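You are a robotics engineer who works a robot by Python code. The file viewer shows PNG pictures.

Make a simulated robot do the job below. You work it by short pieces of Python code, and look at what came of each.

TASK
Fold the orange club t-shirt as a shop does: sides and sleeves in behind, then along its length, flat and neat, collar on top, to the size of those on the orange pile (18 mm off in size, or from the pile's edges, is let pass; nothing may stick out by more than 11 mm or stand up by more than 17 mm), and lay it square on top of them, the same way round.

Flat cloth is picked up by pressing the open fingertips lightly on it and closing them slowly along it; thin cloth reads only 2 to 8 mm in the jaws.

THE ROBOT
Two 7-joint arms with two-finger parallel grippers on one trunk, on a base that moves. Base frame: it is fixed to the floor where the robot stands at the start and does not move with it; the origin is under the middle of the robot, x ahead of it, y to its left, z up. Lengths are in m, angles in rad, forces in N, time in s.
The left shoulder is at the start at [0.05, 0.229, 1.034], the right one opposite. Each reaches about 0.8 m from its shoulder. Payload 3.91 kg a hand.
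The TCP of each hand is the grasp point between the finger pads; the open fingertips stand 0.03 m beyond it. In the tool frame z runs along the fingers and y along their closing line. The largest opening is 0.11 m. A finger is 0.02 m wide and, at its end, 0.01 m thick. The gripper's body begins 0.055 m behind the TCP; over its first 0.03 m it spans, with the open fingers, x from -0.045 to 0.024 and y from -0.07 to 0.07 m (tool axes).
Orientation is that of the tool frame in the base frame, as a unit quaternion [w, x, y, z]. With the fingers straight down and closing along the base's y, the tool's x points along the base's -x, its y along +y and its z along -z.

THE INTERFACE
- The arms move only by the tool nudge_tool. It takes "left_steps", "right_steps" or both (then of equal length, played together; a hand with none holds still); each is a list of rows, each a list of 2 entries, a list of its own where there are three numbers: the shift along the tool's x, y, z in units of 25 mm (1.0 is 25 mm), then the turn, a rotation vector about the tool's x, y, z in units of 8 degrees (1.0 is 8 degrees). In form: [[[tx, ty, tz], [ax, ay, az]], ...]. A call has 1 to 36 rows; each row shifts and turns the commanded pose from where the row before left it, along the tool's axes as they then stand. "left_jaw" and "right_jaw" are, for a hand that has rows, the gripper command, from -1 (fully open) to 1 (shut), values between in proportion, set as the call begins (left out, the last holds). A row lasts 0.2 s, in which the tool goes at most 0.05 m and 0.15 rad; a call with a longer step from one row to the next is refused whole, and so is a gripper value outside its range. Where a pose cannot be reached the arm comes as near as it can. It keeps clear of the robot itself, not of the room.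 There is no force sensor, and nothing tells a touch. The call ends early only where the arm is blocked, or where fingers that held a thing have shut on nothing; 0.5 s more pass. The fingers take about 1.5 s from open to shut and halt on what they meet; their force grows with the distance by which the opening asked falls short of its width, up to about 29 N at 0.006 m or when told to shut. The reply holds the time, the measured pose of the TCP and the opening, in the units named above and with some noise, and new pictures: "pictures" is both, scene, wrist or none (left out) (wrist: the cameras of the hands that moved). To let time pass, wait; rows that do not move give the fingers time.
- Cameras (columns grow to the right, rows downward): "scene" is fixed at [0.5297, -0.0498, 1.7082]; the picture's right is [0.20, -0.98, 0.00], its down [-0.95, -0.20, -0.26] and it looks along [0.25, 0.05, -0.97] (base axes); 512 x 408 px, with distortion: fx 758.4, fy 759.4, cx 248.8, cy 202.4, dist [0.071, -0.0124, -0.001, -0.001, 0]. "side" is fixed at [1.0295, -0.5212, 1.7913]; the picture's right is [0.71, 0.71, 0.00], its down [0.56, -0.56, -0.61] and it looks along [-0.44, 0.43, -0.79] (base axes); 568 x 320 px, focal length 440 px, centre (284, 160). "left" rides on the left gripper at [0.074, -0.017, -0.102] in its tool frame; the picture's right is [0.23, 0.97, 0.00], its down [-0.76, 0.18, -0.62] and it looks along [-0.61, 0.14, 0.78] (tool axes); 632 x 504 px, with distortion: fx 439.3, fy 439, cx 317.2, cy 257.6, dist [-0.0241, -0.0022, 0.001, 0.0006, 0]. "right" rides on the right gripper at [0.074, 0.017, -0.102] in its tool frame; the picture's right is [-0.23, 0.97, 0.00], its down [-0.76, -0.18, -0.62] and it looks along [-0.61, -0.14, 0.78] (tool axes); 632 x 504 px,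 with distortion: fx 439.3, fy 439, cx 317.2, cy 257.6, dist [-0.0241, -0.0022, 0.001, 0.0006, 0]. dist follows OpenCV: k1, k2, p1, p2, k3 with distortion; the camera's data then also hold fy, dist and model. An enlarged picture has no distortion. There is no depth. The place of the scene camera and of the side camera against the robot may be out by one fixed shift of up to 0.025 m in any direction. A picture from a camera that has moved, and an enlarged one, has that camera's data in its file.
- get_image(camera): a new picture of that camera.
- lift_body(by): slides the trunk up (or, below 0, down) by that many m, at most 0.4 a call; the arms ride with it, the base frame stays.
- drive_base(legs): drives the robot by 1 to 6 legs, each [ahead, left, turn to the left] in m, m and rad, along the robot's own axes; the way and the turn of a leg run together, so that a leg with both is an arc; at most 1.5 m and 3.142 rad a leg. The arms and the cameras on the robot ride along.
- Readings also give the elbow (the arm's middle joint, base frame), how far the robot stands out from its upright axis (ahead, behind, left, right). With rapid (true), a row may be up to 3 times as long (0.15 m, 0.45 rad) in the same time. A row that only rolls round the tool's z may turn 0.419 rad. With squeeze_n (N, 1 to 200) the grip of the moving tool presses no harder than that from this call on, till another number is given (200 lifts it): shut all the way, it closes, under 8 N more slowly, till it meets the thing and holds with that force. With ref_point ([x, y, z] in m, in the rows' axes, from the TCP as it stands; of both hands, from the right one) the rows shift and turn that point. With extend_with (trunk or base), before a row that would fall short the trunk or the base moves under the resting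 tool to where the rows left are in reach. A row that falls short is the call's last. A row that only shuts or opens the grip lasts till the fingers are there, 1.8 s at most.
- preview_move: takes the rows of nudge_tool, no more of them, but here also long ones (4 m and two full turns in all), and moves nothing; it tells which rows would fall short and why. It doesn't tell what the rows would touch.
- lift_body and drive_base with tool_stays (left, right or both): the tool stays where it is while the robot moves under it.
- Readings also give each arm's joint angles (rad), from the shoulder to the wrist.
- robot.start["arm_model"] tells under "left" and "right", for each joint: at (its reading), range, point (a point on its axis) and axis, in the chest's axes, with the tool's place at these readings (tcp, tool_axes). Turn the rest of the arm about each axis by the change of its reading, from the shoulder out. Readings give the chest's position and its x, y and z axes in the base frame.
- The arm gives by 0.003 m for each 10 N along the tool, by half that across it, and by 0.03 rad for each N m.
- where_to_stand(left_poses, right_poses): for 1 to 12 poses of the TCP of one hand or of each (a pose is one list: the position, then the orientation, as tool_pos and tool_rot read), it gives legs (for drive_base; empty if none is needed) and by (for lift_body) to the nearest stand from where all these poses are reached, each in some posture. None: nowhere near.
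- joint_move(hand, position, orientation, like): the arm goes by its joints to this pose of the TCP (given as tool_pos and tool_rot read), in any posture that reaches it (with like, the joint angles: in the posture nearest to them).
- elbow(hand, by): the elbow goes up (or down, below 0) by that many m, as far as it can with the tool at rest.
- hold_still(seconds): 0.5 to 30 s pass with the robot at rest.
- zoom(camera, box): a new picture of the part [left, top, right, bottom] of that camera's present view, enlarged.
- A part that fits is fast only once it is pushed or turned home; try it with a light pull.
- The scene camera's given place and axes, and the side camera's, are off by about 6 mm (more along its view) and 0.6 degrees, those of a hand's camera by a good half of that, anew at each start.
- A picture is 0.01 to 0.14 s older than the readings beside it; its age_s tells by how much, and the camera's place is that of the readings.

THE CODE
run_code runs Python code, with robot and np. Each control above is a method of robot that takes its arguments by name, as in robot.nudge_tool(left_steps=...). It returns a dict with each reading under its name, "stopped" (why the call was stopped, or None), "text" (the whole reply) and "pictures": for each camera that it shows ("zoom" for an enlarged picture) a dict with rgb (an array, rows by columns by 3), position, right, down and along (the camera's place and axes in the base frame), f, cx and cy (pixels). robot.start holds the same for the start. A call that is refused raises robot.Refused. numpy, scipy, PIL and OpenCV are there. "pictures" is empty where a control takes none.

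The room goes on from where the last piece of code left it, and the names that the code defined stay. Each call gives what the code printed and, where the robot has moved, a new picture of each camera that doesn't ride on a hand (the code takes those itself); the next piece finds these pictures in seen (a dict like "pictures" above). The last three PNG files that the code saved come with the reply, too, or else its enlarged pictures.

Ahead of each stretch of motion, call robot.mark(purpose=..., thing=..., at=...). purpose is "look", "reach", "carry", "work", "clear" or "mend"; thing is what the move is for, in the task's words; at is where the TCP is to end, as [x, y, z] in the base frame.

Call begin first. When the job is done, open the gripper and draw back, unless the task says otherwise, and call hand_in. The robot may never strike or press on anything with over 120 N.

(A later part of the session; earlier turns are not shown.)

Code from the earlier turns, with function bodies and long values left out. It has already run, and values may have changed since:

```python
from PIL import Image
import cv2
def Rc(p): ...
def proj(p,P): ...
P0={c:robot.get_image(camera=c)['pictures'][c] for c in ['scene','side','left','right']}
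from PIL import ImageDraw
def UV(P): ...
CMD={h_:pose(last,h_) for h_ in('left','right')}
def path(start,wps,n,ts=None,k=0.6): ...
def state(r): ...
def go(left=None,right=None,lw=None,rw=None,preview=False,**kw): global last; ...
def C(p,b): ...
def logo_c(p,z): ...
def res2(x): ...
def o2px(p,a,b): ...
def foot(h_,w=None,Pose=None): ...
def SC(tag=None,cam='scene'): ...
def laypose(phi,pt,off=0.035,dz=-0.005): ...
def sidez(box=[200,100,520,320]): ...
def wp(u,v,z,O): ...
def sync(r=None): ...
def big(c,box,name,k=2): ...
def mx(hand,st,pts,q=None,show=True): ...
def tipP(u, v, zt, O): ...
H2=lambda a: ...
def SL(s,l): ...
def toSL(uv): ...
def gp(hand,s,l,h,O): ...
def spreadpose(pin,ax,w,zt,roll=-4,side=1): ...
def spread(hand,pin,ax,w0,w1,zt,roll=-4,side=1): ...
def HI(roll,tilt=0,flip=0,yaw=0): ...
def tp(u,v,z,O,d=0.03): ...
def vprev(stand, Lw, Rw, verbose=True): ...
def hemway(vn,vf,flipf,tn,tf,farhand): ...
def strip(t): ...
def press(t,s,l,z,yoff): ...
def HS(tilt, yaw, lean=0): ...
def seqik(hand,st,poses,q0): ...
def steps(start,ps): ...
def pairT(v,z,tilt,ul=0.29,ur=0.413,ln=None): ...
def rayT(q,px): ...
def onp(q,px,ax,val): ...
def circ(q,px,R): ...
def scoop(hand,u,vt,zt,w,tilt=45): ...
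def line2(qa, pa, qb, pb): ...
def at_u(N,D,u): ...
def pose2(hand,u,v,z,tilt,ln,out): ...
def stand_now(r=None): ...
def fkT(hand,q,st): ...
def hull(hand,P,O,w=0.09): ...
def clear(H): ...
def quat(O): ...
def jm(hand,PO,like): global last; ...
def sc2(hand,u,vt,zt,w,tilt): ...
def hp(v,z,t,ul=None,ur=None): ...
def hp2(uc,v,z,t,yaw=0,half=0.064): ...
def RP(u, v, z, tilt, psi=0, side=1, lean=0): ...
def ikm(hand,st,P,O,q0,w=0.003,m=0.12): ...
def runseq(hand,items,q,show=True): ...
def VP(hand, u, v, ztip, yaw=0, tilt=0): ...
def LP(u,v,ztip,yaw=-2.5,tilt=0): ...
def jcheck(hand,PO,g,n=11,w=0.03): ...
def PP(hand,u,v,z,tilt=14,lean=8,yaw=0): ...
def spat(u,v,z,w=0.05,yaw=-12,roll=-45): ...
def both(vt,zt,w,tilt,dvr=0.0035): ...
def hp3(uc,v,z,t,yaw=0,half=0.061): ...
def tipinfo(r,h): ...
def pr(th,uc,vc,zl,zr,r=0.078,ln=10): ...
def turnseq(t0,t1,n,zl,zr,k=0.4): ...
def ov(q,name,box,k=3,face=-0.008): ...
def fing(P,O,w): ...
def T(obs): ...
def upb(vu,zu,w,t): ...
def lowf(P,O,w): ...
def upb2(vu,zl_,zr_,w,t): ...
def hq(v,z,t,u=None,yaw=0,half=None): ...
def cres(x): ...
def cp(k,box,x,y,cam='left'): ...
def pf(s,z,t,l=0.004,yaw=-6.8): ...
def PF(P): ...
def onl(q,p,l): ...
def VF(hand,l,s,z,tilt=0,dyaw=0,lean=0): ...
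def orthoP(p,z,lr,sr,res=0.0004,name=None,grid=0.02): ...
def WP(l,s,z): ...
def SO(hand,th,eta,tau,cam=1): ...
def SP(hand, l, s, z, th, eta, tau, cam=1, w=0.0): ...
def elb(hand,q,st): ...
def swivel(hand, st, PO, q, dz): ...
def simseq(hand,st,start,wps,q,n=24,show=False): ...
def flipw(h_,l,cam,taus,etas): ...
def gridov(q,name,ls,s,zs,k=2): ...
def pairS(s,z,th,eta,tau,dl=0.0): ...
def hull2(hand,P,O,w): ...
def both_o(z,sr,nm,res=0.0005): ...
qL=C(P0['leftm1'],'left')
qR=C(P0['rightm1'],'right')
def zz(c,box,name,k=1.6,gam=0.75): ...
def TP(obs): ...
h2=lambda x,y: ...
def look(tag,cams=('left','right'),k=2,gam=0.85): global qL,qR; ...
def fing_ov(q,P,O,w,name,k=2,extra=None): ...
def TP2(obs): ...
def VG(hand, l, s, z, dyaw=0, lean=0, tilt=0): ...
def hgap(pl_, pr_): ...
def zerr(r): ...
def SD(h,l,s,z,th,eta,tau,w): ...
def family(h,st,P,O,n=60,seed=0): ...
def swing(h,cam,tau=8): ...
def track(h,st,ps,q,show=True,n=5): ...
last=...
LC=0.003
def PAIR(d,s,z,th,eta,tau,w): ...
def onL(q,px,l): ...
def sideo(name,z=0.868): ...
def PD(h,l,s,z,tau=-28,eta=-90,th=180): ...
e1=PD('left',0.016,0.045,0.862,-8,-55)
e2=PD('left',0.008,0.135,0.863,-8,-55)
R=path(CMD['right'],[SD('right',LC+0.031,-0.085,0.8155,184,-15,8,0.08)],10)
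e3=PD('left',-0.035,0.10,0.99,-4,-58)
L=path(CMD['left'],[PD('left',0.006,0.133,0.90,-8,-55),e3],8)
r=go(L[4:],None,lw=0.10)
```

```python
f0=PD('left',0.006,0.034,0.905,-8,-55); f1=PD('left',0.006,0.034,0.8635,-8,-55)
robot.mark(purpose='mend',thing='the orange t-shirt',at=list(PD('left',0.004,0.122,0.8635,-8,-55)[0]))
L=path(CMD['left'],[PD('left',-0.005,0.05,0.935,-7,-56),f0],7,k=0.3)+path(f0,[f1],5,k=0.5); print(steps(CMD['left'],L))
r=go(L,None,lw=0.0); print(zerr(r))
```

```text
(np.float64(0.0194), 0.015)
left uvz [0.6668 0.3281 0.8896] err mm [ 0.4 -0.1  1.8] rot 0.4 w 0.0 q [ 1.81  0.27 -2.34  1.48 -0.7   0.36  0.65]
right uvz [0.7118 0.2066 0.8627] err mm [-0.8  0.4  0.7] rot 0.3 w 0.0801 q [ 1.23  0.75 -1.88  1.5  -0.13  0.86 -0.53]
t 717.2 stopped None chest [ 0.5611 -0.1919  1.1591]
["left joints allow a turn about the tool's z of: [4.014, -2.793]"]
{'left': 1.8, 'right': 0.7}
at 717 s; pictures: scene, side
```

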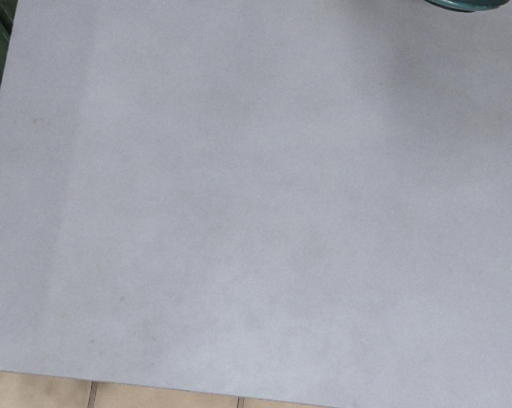

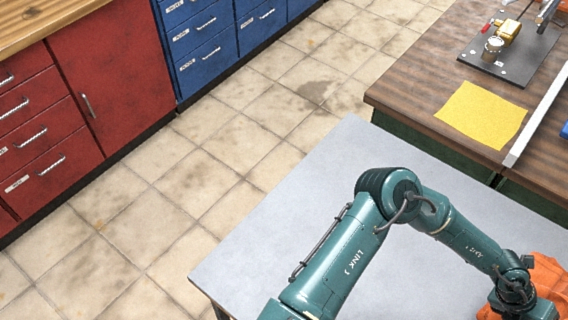

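```python
f2=PD('left',0.004,0.122,0.8632,-8,-55)
L=path(f1,[f2],10); R=path(CMD['right'],[SD('right',LC+0.030,-0.019,0.8155,186,-15,8,0.08)],10)
r=go(L,R); print(zerr(r))
f3=PD('left',-0.06,0.05,0.985,-2,-56)
L=path(f2,[PD('left',0.0,0.118,0.905,-8,-55),PD('left',-0.02,0.09,0.955,-5,-56),f3],9); print(steps(CMD['left'],L))
r=go(L[:4],None); r=go(L[4:],None,lw=0.08)
look('o9'); sideo('b.png')
```

```text
left uvz [0.6773 0.4146 0.8885] err mm [ 0.2 -0.8  1. ] rot 0.2 w 0.0 q [ 1.61  0.19 -2.15  0.96 -0.63  0.69  0.42]
right uvz [0.7203 0.2703 0.8623] err mm [-0.7  0.2  0.3] rot 0.2 w 0.0801 q [ 1.23  0.6  -1.83  1.19 -0.13  1.02 -0.52]
t 719.8 stopped None chest [ 0.5613 -0.1918  1.159 ]
["left joints allow a turn about the tool's z of: [3.491, -2.793]", "right joints allow a turn about the tool's z of: [3.84, -2.793]"]
{'left': 1.0, 'right': 0.3}
(np.float64(0.0236), 0.022)
left uvz [0.6625 0.4018 0.9587] err mm [-0.2 -0.2  0. ] rot 0.1 w 0.0 q [ 1.78  0.27 -2.15  1.13 -0.64  0.75  0.51]
right uvz [0.7205 0.2705 0.8619] err mm [-0.4  0.4 -0.1] rot 0.3 w 0.0801 q [ 1.23  0.6  -1.83  1.19 -0.13  1.02 -0.52]
t 721.4 stopped None chest [ 0.5613 -0.1913  1.1591]
["left joints allow a turn about the tool's z of: [3.665, -2.793]"]
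left uvz [0.6046 0.3557 1.0095] err mm [ 0.4 -0.9 -0.4] rot 0.4 w 0.0803 q [ 1.98  0.48 -2.2   1.44 -0.61  0.8   0.55]
right uvz [0.7204 0.2704 0.8618] err mm [-0.6  0.3 -0.2] rot 0.3 w 0.0801 q [ 1.23  0.6  -1.83  1.19 -0.13  1.02 -0.52]
t 722.8 stopped None chest [ 0.5613 -0.1913  1.1593]
["left joints allow a turn about the tool's z of: [3.84, -2.793]"]
at 725 s; pictures: scene, side, left.png, right.png, b.png
```

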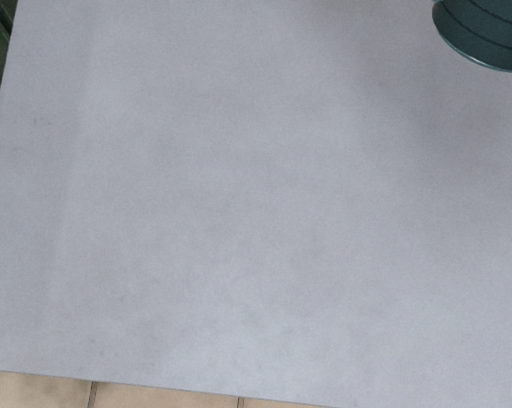

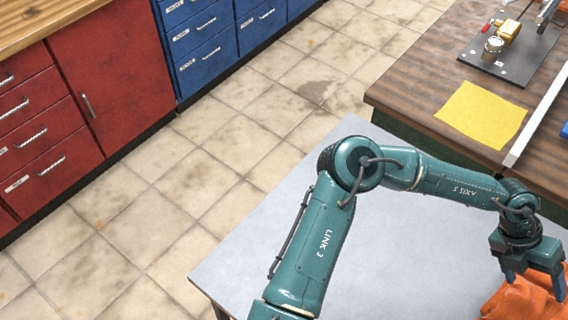

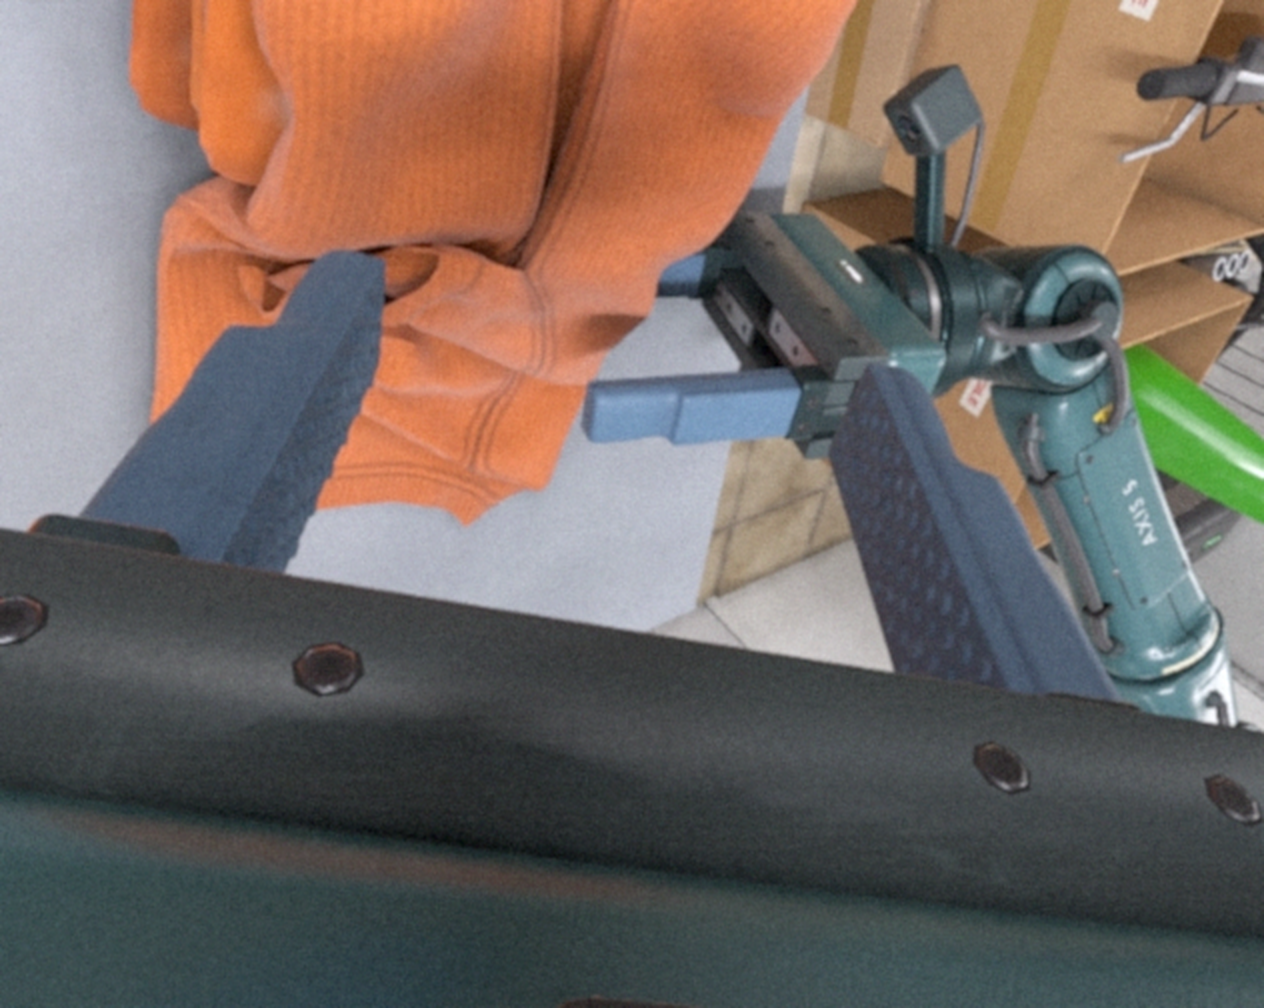

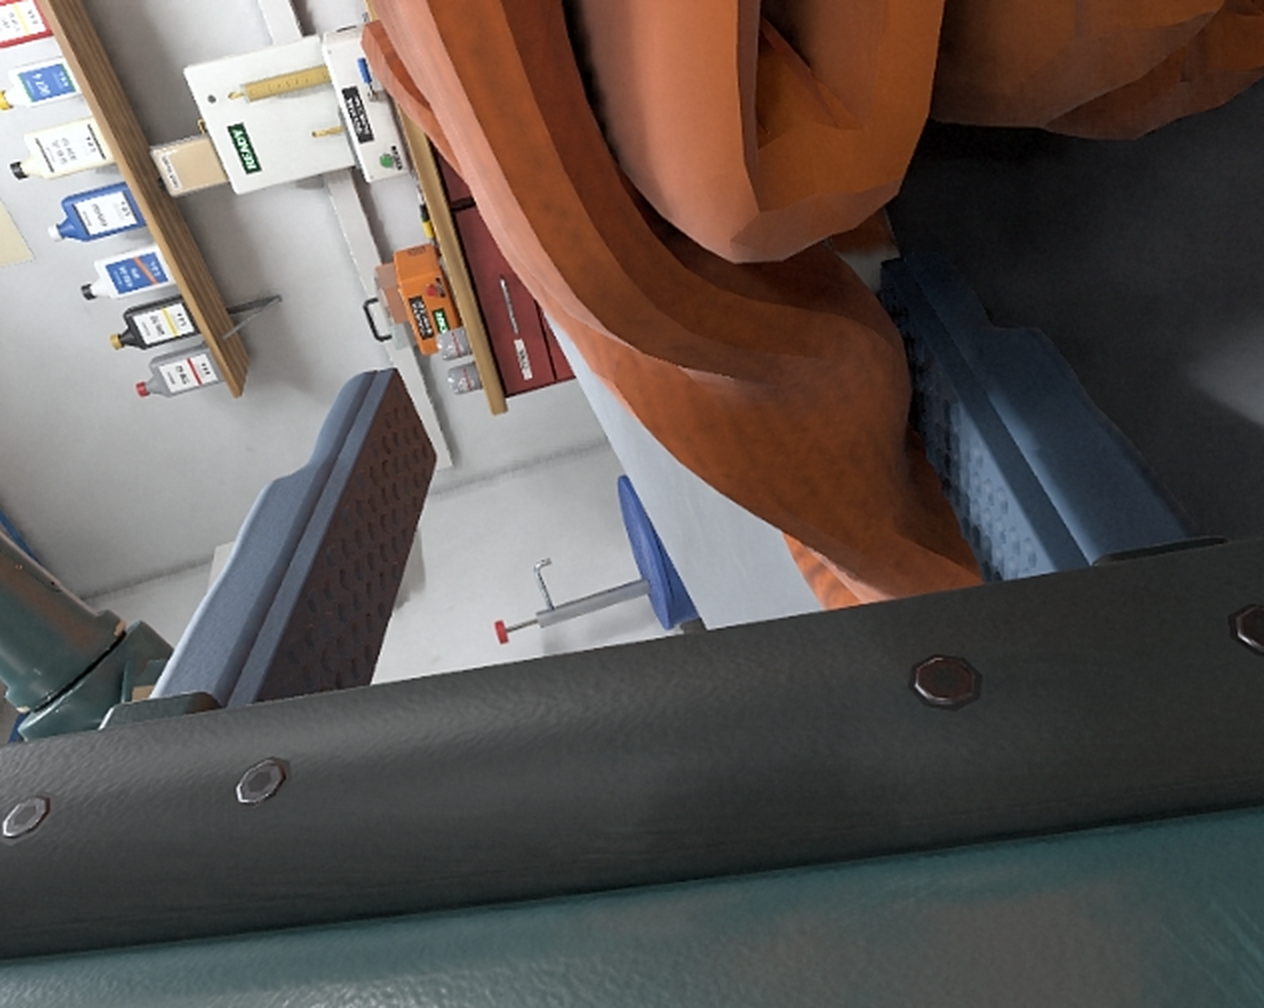

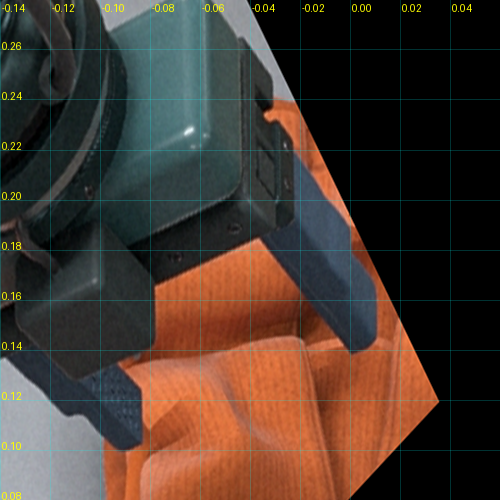

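```python
for nm,px,z in [('R tip',(465,526),0.803),('R shoulder',(543,490),0.806),('R A',(468,462),0.812),('L edge',(152,420),0.808),('L edge',(160,260),0.808),('L edge',(168,210),0.812),('P',(525,270),0.86),('neck',(380,503),0.803)]:
    print(nm,PF(onp(qL,h2(*px),2,z)).round(3))
orthoP(qL,0.81,(-0.14,0.16),(-0.22,0.08),0.0004,'c.png')
```

```text
R tip [ 0.024 -0.146  0.803]
R shoulder [ 0.063 -0.131  0.806]
R A [ 0.016 -0.102  0.812]
L edge [-0.105 -0.064  0.808]
L edge [-0.098 -0.008  0.808]
L edge [-0.095  0.009  0.812]
P [-0.001  0.009  0.86 ]
neck [-0.019 -0.123  0.803]
at 725 s; pictures: c.png
```

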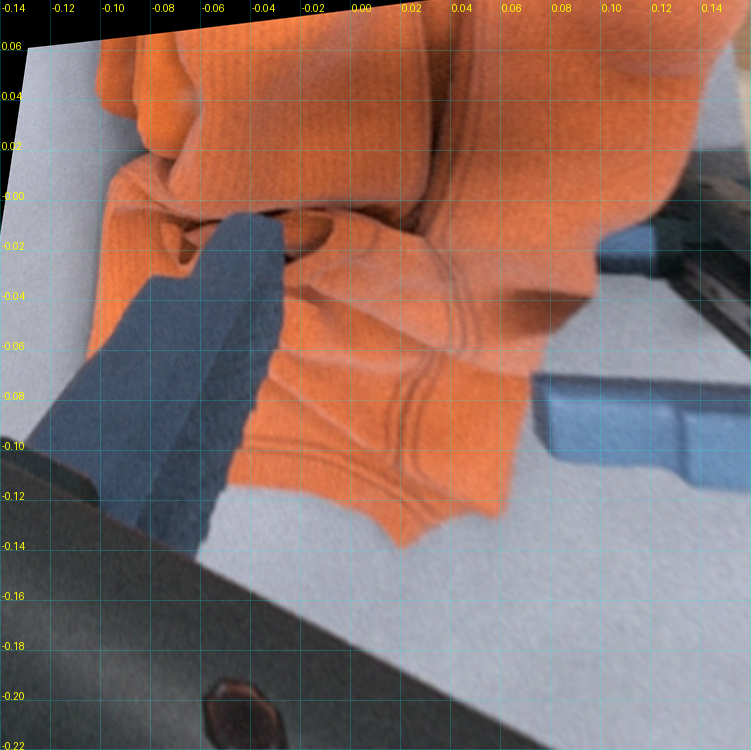

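```python
g1=SD('left',-0.15,-0.02,0.90,184,-28,8,0.08); g2=SD('left',-0.145,-0.012,0.825,186,-15,12,0.08)
robot.mark(purpose='mend',thing='left side of the orange t-shirt',at=list(g2[0]))
L=path(CMD['left'],[PD('left',-0.11,0.01,0.97,4,-40),g1,g2],14); print(steps(CMD['left'],L))
r=go(L[:8],None); look('p0',cams=('left',)); import shutil; shutil.copy('left.png','a.png'); qA=qL
r=go(L[8:],None); look('p1',cams=('left',)); sideo('b.png')
```

```text
(np.float64(0.021), 0.074)
left uvz [0.5166 0.3017 0.9578] err mm [-0.3 -0.6 -0.4] rot 0.3 w 0.0803 q [ 1.6   0.92 -1.95  1.6  -0.39  0.87 -0.03]
right uvz [0.7202 0.2705 0.862 ] err mm [-0.7  0.4 -0. ] rot 0.3 w 0.0801 q [ 1.23  0.6  -1.83  1.19 -0.13  1.02 -0.52]
t 726.5 stopped None chest [ 0.5609 -0.1914  1.1593]
["left joints allow a turn about the tool's z of: [3.316, -3.491]"]
left uvz [0.5103 0.3106 0.8714] err mm [ 0.1  0.6 -0.2] rot 0.3 w 0.0803 q [ 1.23  0.78 -1.81  1.22 -0.15  1.13 -0.52]
right uvz [0.7204 0.2706 0.862 ] err mm [-0.5  0.5 -0. ] rot 0.3 w 0.0801 q [ 1.25  0.6  -1.86  1.19 -0.1   1.02 -0.54]
t 728.7 stopped None chest [ 0.5612 -0.1913  1.1583]
["left joints allow a turn about the tool's z of: [2.793, -3.84]"]
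at 730 s; pictures: scene, side, a.png, left.png, b.png
```

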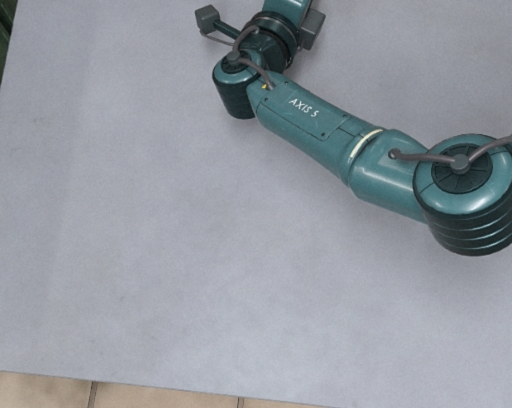

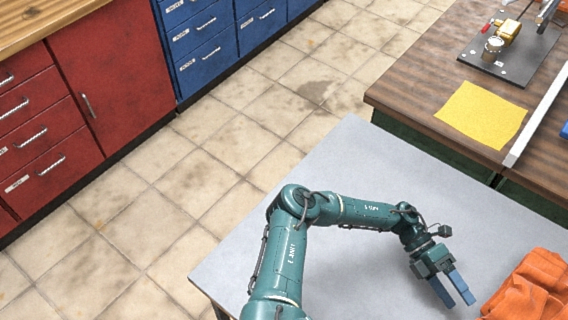

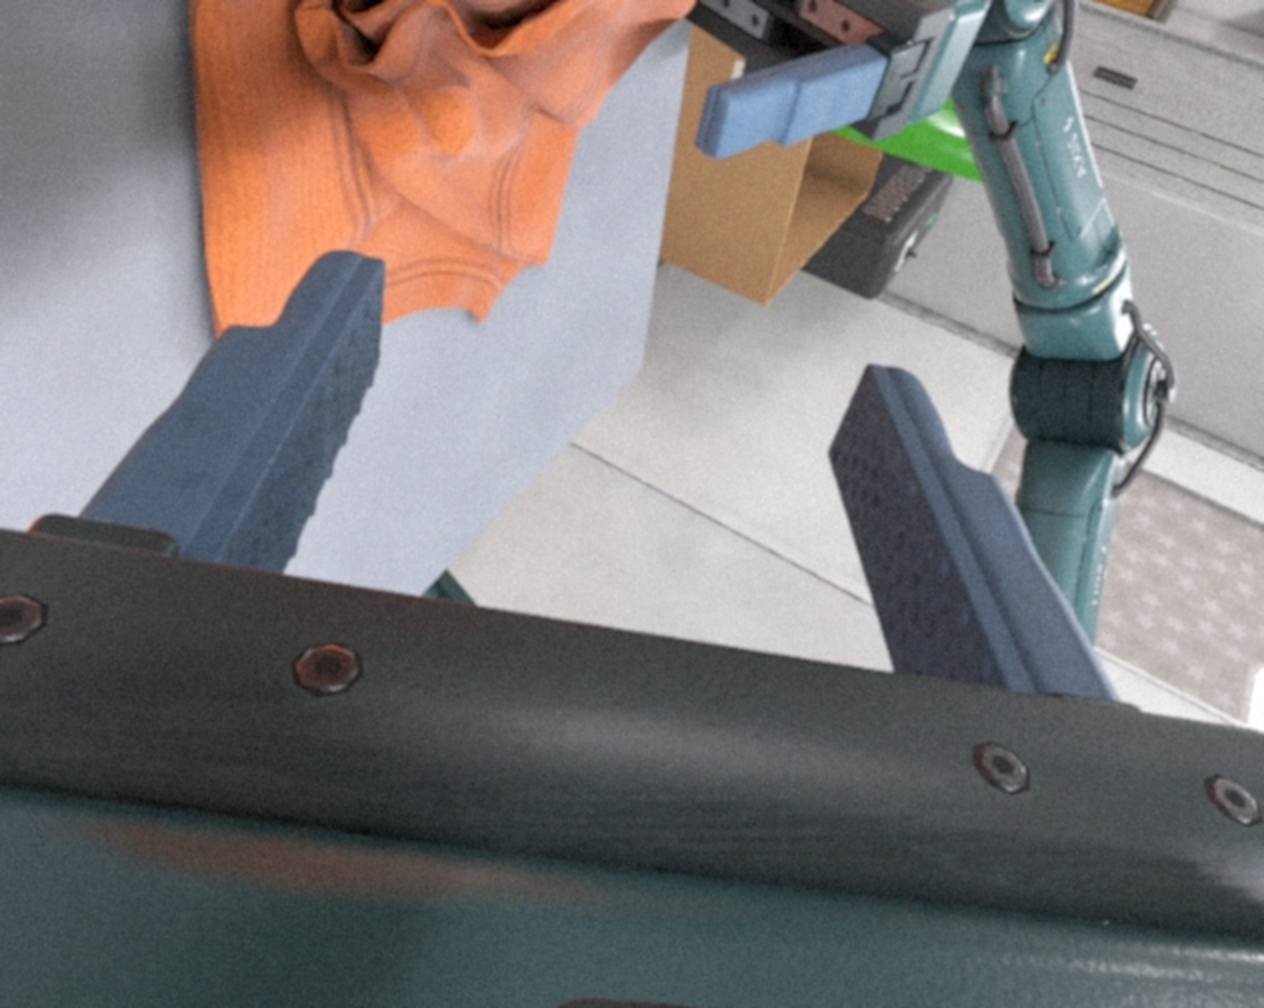

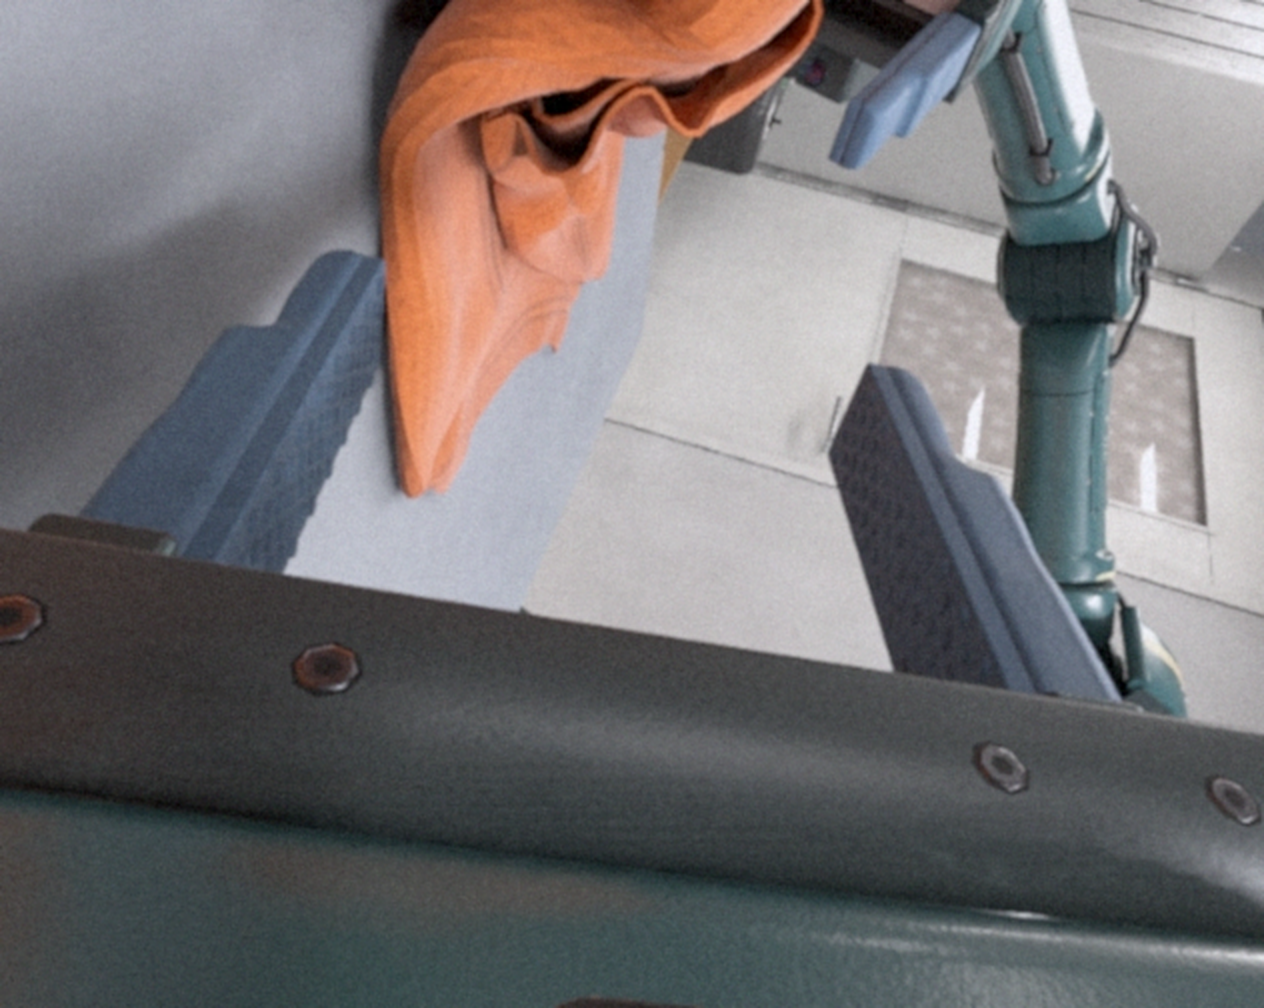

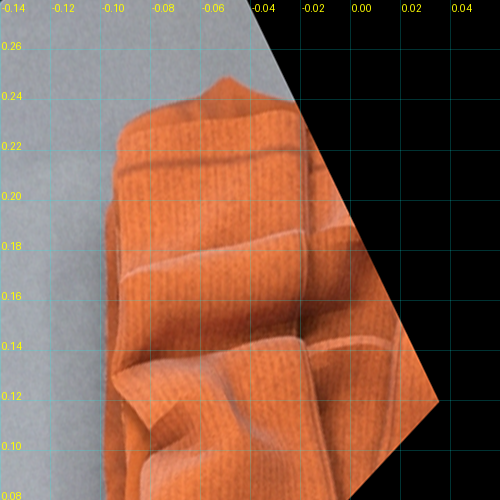

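```python
import inspect
look('a0')
qs=zz('side',[400,160,568,320],'side_z.png',2)
print(sorted([k for k in P0.keys()])[-20:])
print(state(last))
```

```text
side_z.png (1136, 640)
['side11', 'side12', 'side13', 'side14', 'side15', 'side16', 'side17', 'side18', 'side2', 'side20', 'side3', 'side9', 'sidei0', 'sidej0', 'sidej1', 'siden0', 'siden4', 'z33', 'zs20', 'zs22']
left uvz [0.5103 0.3106 0.8714] err mm [ 0.1  0.6 -0.2] rot 0.3 w 0.0803 q [ 1.23  0.78 -1.81  1.22 -0.15  1.13 -0.52]
right uvz [0.7204 0.2706 0.862 ] err mm [-0.5  0.5 -0. ] rot 0.3 w 0.0801 q [ 1.25  0.6  -1.86  1.19 -0.1   1.02 -0.54]
t 728.7 stopped None chest [ 0.5612 -0.1913  1.1583]
None
at 730 s; pictures: left.png, right.png, side_z.png
```

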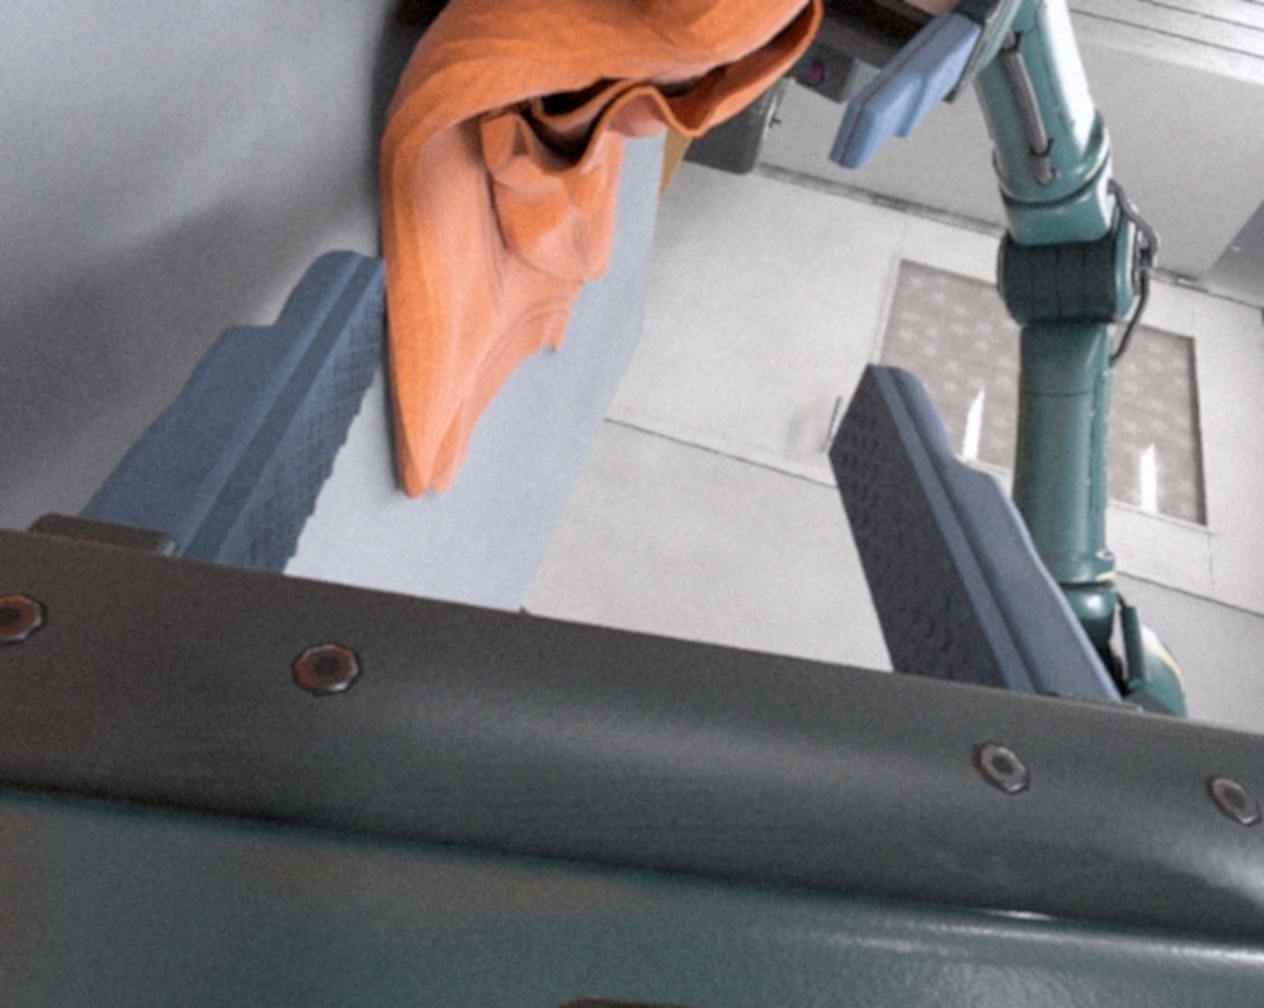

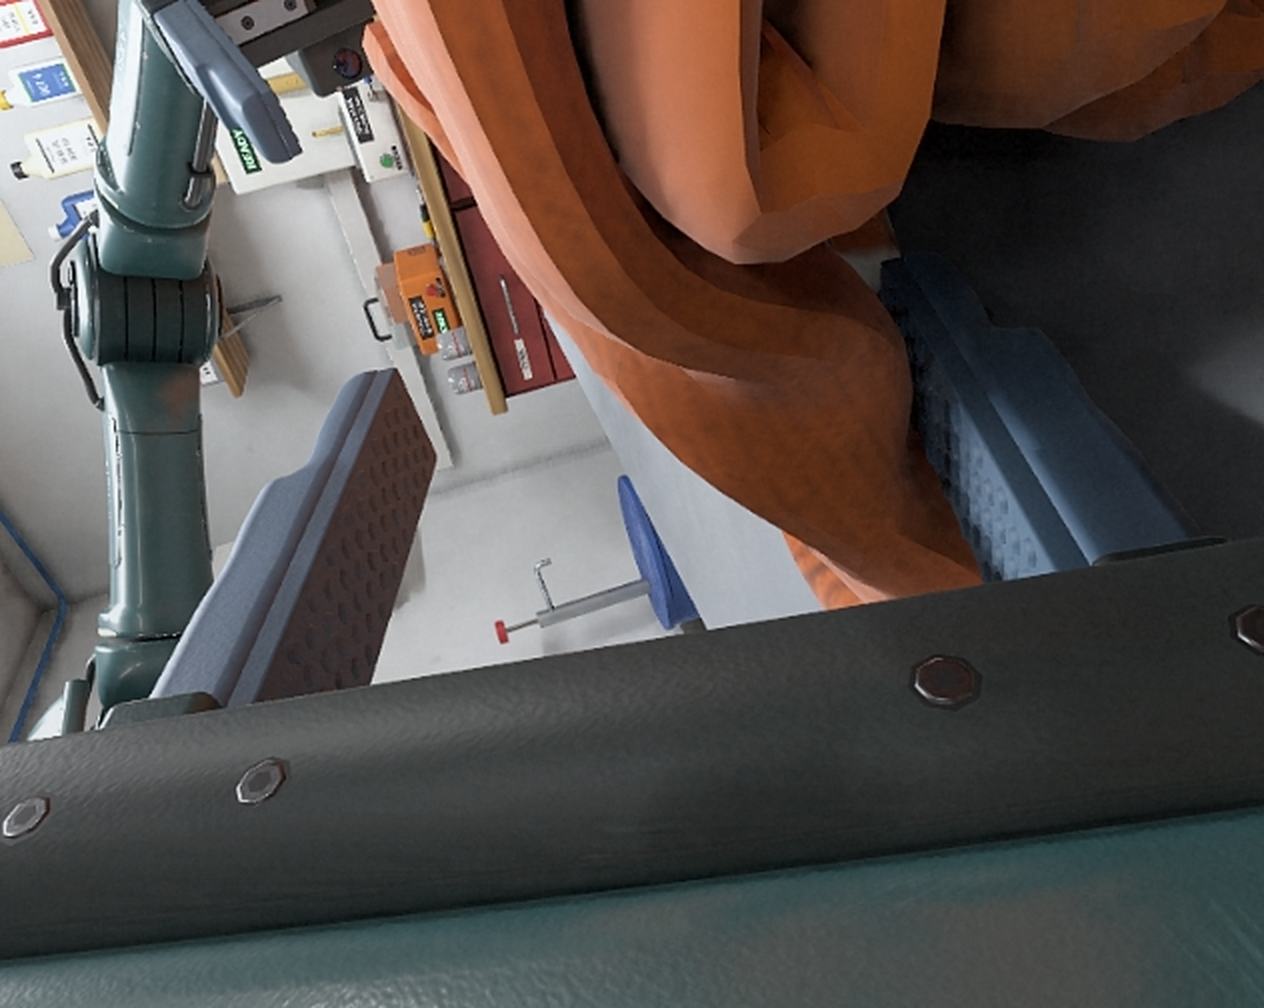

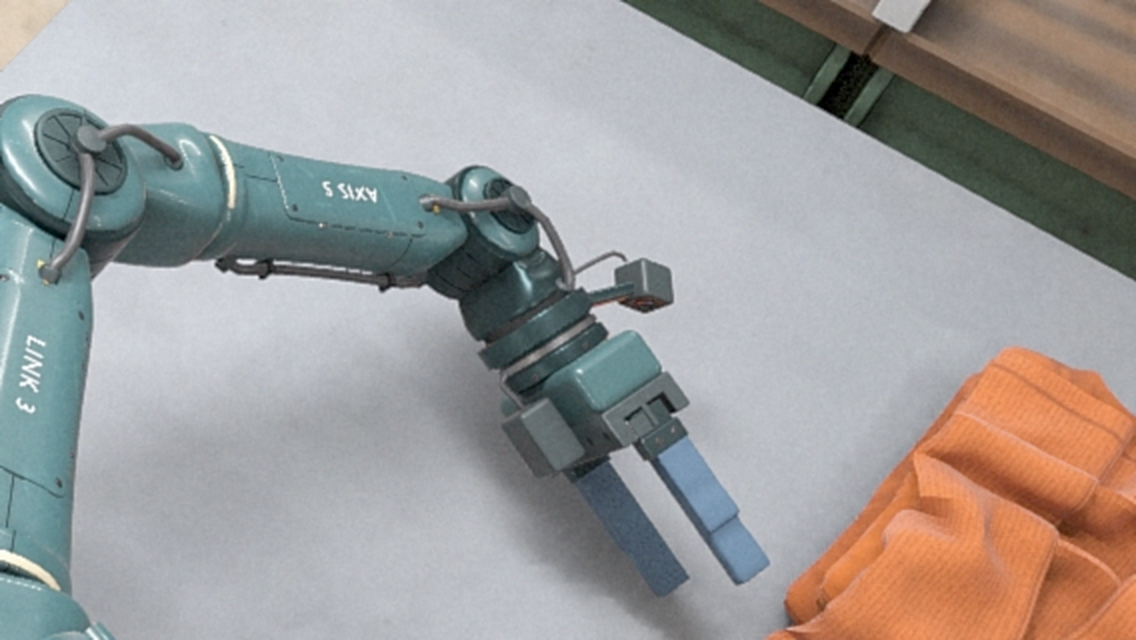

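```python
print([k for k in P0.keys() if k.startswith('side') or k.startswith('z')])
pn=robot.get_image(camera='side')['pictures']['side']
ims=[]
for k in ['side2','side9','side20','siden0','siden4']:
    a=P0[k]['rgb']
    print(k,a.shape,np.round(P0[k]['position'],3))
    ims.append(Image.fromarray(a).crop((490,190,568,320)).resize((78*5,130*5),Image.LANCZOS))
ims.append(Image.fromarray(pn['rgb']).crop((490,190,568,320)).resize((78*5,130*5),Image.LANCZOS))
c=Image.new('RGB',(390*3,650*2))
for i,im in enumerate(ims): c.paste(im,((i%3)*390,(i//3)*650))
c.save('cmp.png')
sideo('so.png')
```

```text
['side', 'side2', 'side3', 'side9', 'side10', 'side11', 'side12', 'side13', 'side14', 'side15', 'side16', 'side17', 'side18', 'side20', 'siden0', 'siden4', 'zs20', 'zs22', 'z33', 'sidei0', 'sidej0', 'sidej1']
side2 (320, 568, 3) [ 1.03  -0.521  1.791]
side9 (320, 568, 3) [ 1.03  -0.521  1.791]
side20 (320, 568, 3) [ 1.03  -0.521  1.791]
siden0 (320, 568, 3) [ 1.03  -0.521  1.791]
siden4 (320, 568, 3) [ 1.03  -0.521  1.791]
at 730 s; pictures: cmp.png, so.png
```

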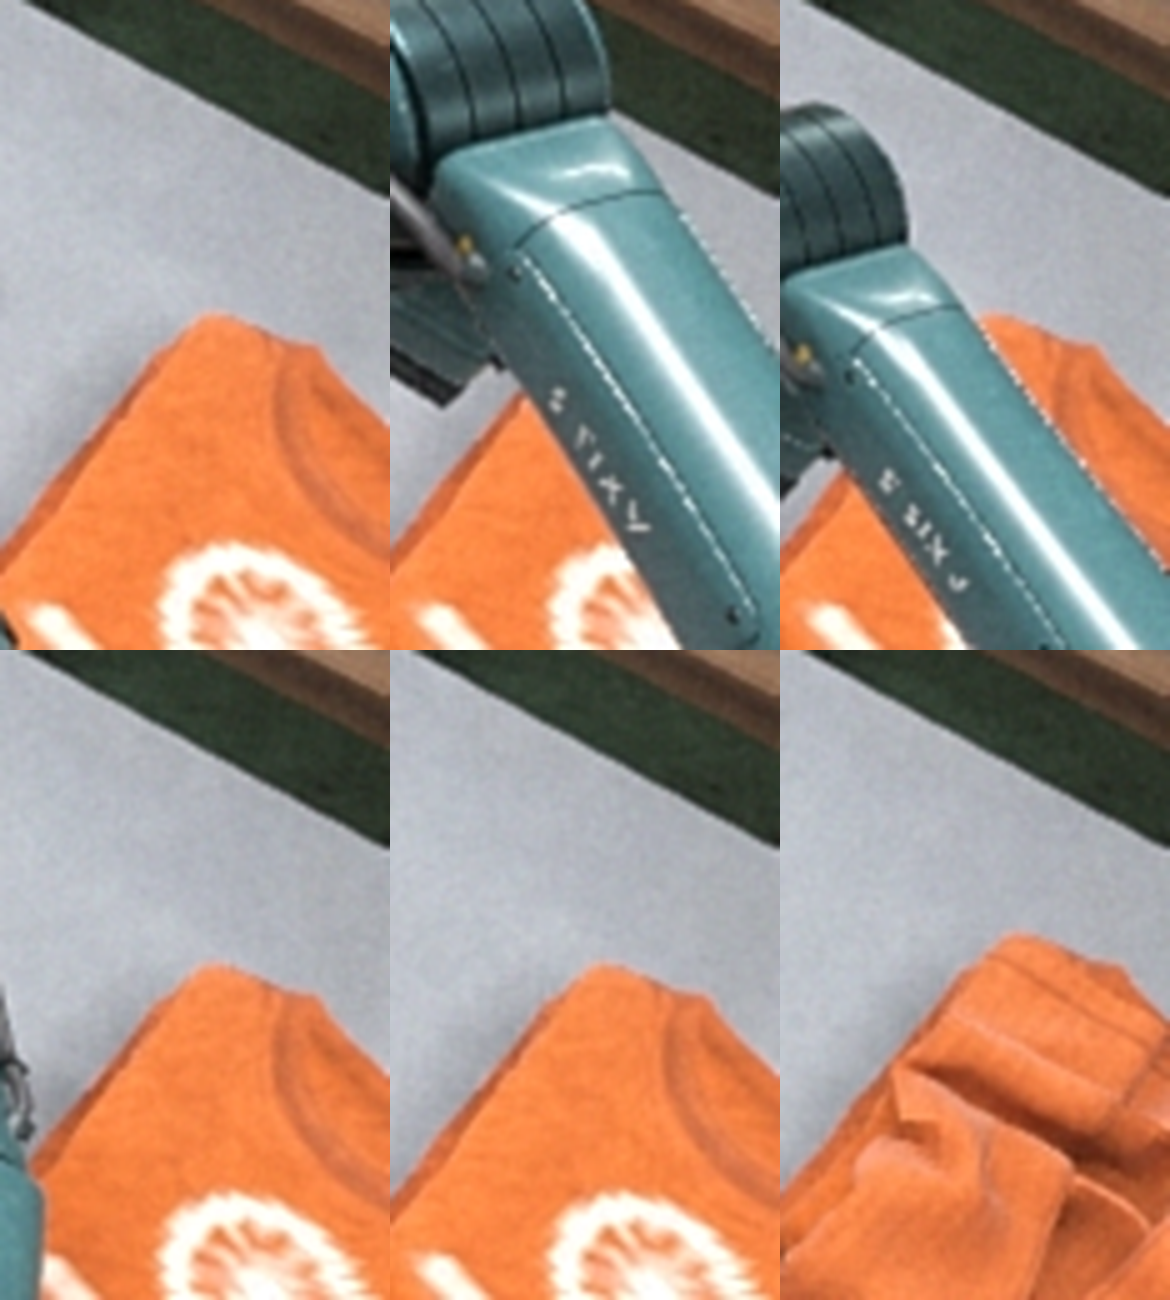

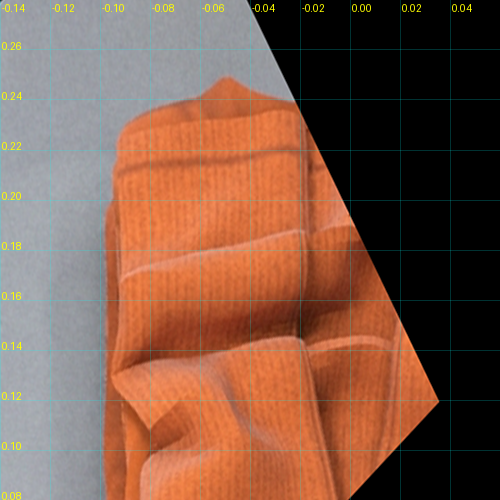

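```python
def ov(q,rgb,lines,name,k=2,gam=0.7):
    a=(255*(rgb/255.)**gam).astype('u1'); im=Image.fromarray(a).resize((632*k,504*k),Image.LANCZOS); d=ImageDraw.Draw(im)
    for pts,col in lines:
        Pw=np.array([WP(*p) for p in pts]); c=(Pw-np.array(q['position']))@Rc(q).T
        px=proj(q,Pw)*k; ok=(c[:,2]>0.01)&((c[:,0]**2+c[:,1]**2)<2*c[:,2]**2)
        for i in range(len(px)-1):
            if ok[i] and ok[i+1]: d.line([tuple(px[i]),tuple(px[i+1])],fill=col,width=1)
    im.save(name)
L=[]
for z,col in((0.80,'cyan'),(0.81,'lime'),(0.83,'yellow'),(0.85,'white')):
    L.append(([(0.094,s,z) for s in np.linspace(0.0,0.22,23)],col))
    L.append(([(l,0.003,z) for l in np.linspace(-0.098,0.094,20)],col))
for s in (0,0.02,0.04,0.06):
    L.append(([(0.094,s,z) for z in np.linspace(0.8,0.86,5)],'magenta'))
ov(qR,P0['righta0']['rgb'],L,'r_ov.png')
print(PF(UV(np.array(qR['position']))),PF(UV(np.array(qL['position']))))
```

```text
[0.14281021 0.06743729 0.87935059] [-0.24990494  0.07997672  0.89074196]
at 730 s; pictures: r_ov.png
```

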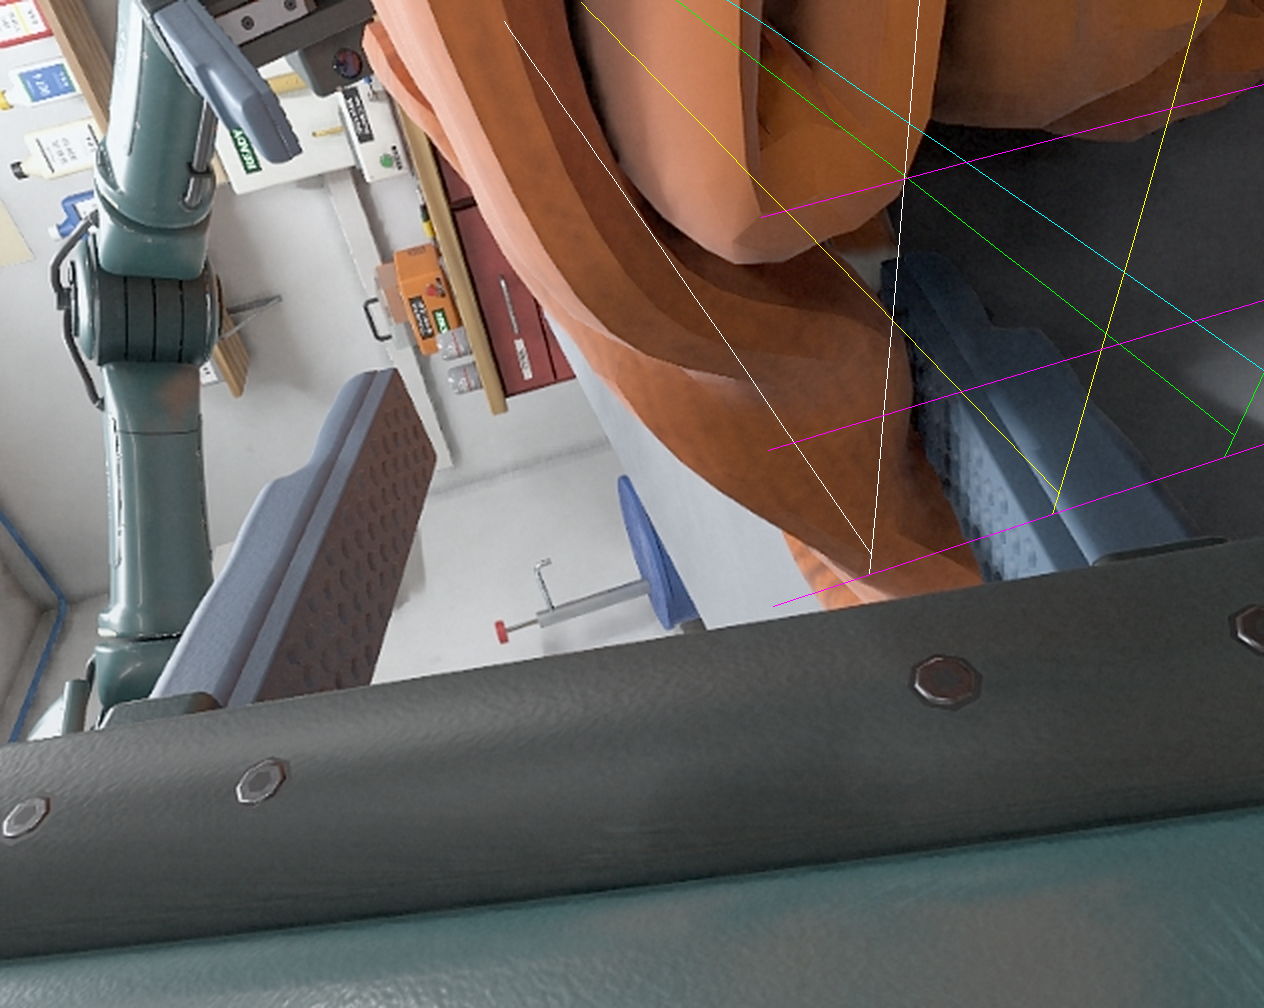

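```python
def crop(a,box,k): return Image.fromarray(a).crop(box).resize(((box[2]-box[0])*k,(box[3]-box[1])*k),Image.BICUBIC)
acc=np.mean([robot.get_image(camera='side')['pictures']['side']['rgb'].astype('f4') for i in range(4)],axis=0).astype('u1')
old=np.mean([P0[k]['rgb'].astype('f4') for k in ('siden0','siden4')],axis=0).astype('u1')
box=(470,235,568,320)
a=crop(old,box,7); b=crop(acc,box,7)
c=Image.new('RGB',(a.width*2,a.height)); c.paste(a,(0,0)); c.paste(b,(a.width,0)); c.save('cmp.png')
# contour overlay
def msk(x): x=x.astype(int); return ((x[...,0]-x[...,2])>45).astype('u1')
ma=msk(np.array(a)); bb=np.array(b).copy()
cs,_=cv2.findContours(ma,cv2.RETR_EXTERNAL,cv2.CHAIN_APPROX_NONE); cv2.drawContours(bb,cs,-1,(0,255,0),1)
Image.fromarray(bb).resize((bb.shape[1]*2,bb.shape[0]*2),Image.LANCZOS).save('cmp2.png')
print([k for k in P0.keys() if k.startswith('right')][-40:])
```

```text
['rightj3', 'rightj4', 'rightj5', 'rightk0', 'rightk1', 'rightk2', 'rightk3', 'rightk4', 'rightk5', 'rightk6', 'rightk7', 'rightk8', 'rightk9', 'rightk10', 'rightk11', 'rightk12', 'rightm0', 'rightm1', 'rightm2', 'rightm3', 'rightm4', 'rightm5', 'rightm6', 'rightm7', 'rightm8', 'rightm9', 'rightn1', 'righto0', 'righto1', 'righto2', 'righto3', 'righto4', 'righto5', 'righto6', 'righto7', 'righto8', 'righto9', 'rightp0', 'rightp1', 'righta0']
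at 730 s; pictures: cmp.png, cmp2.png
```

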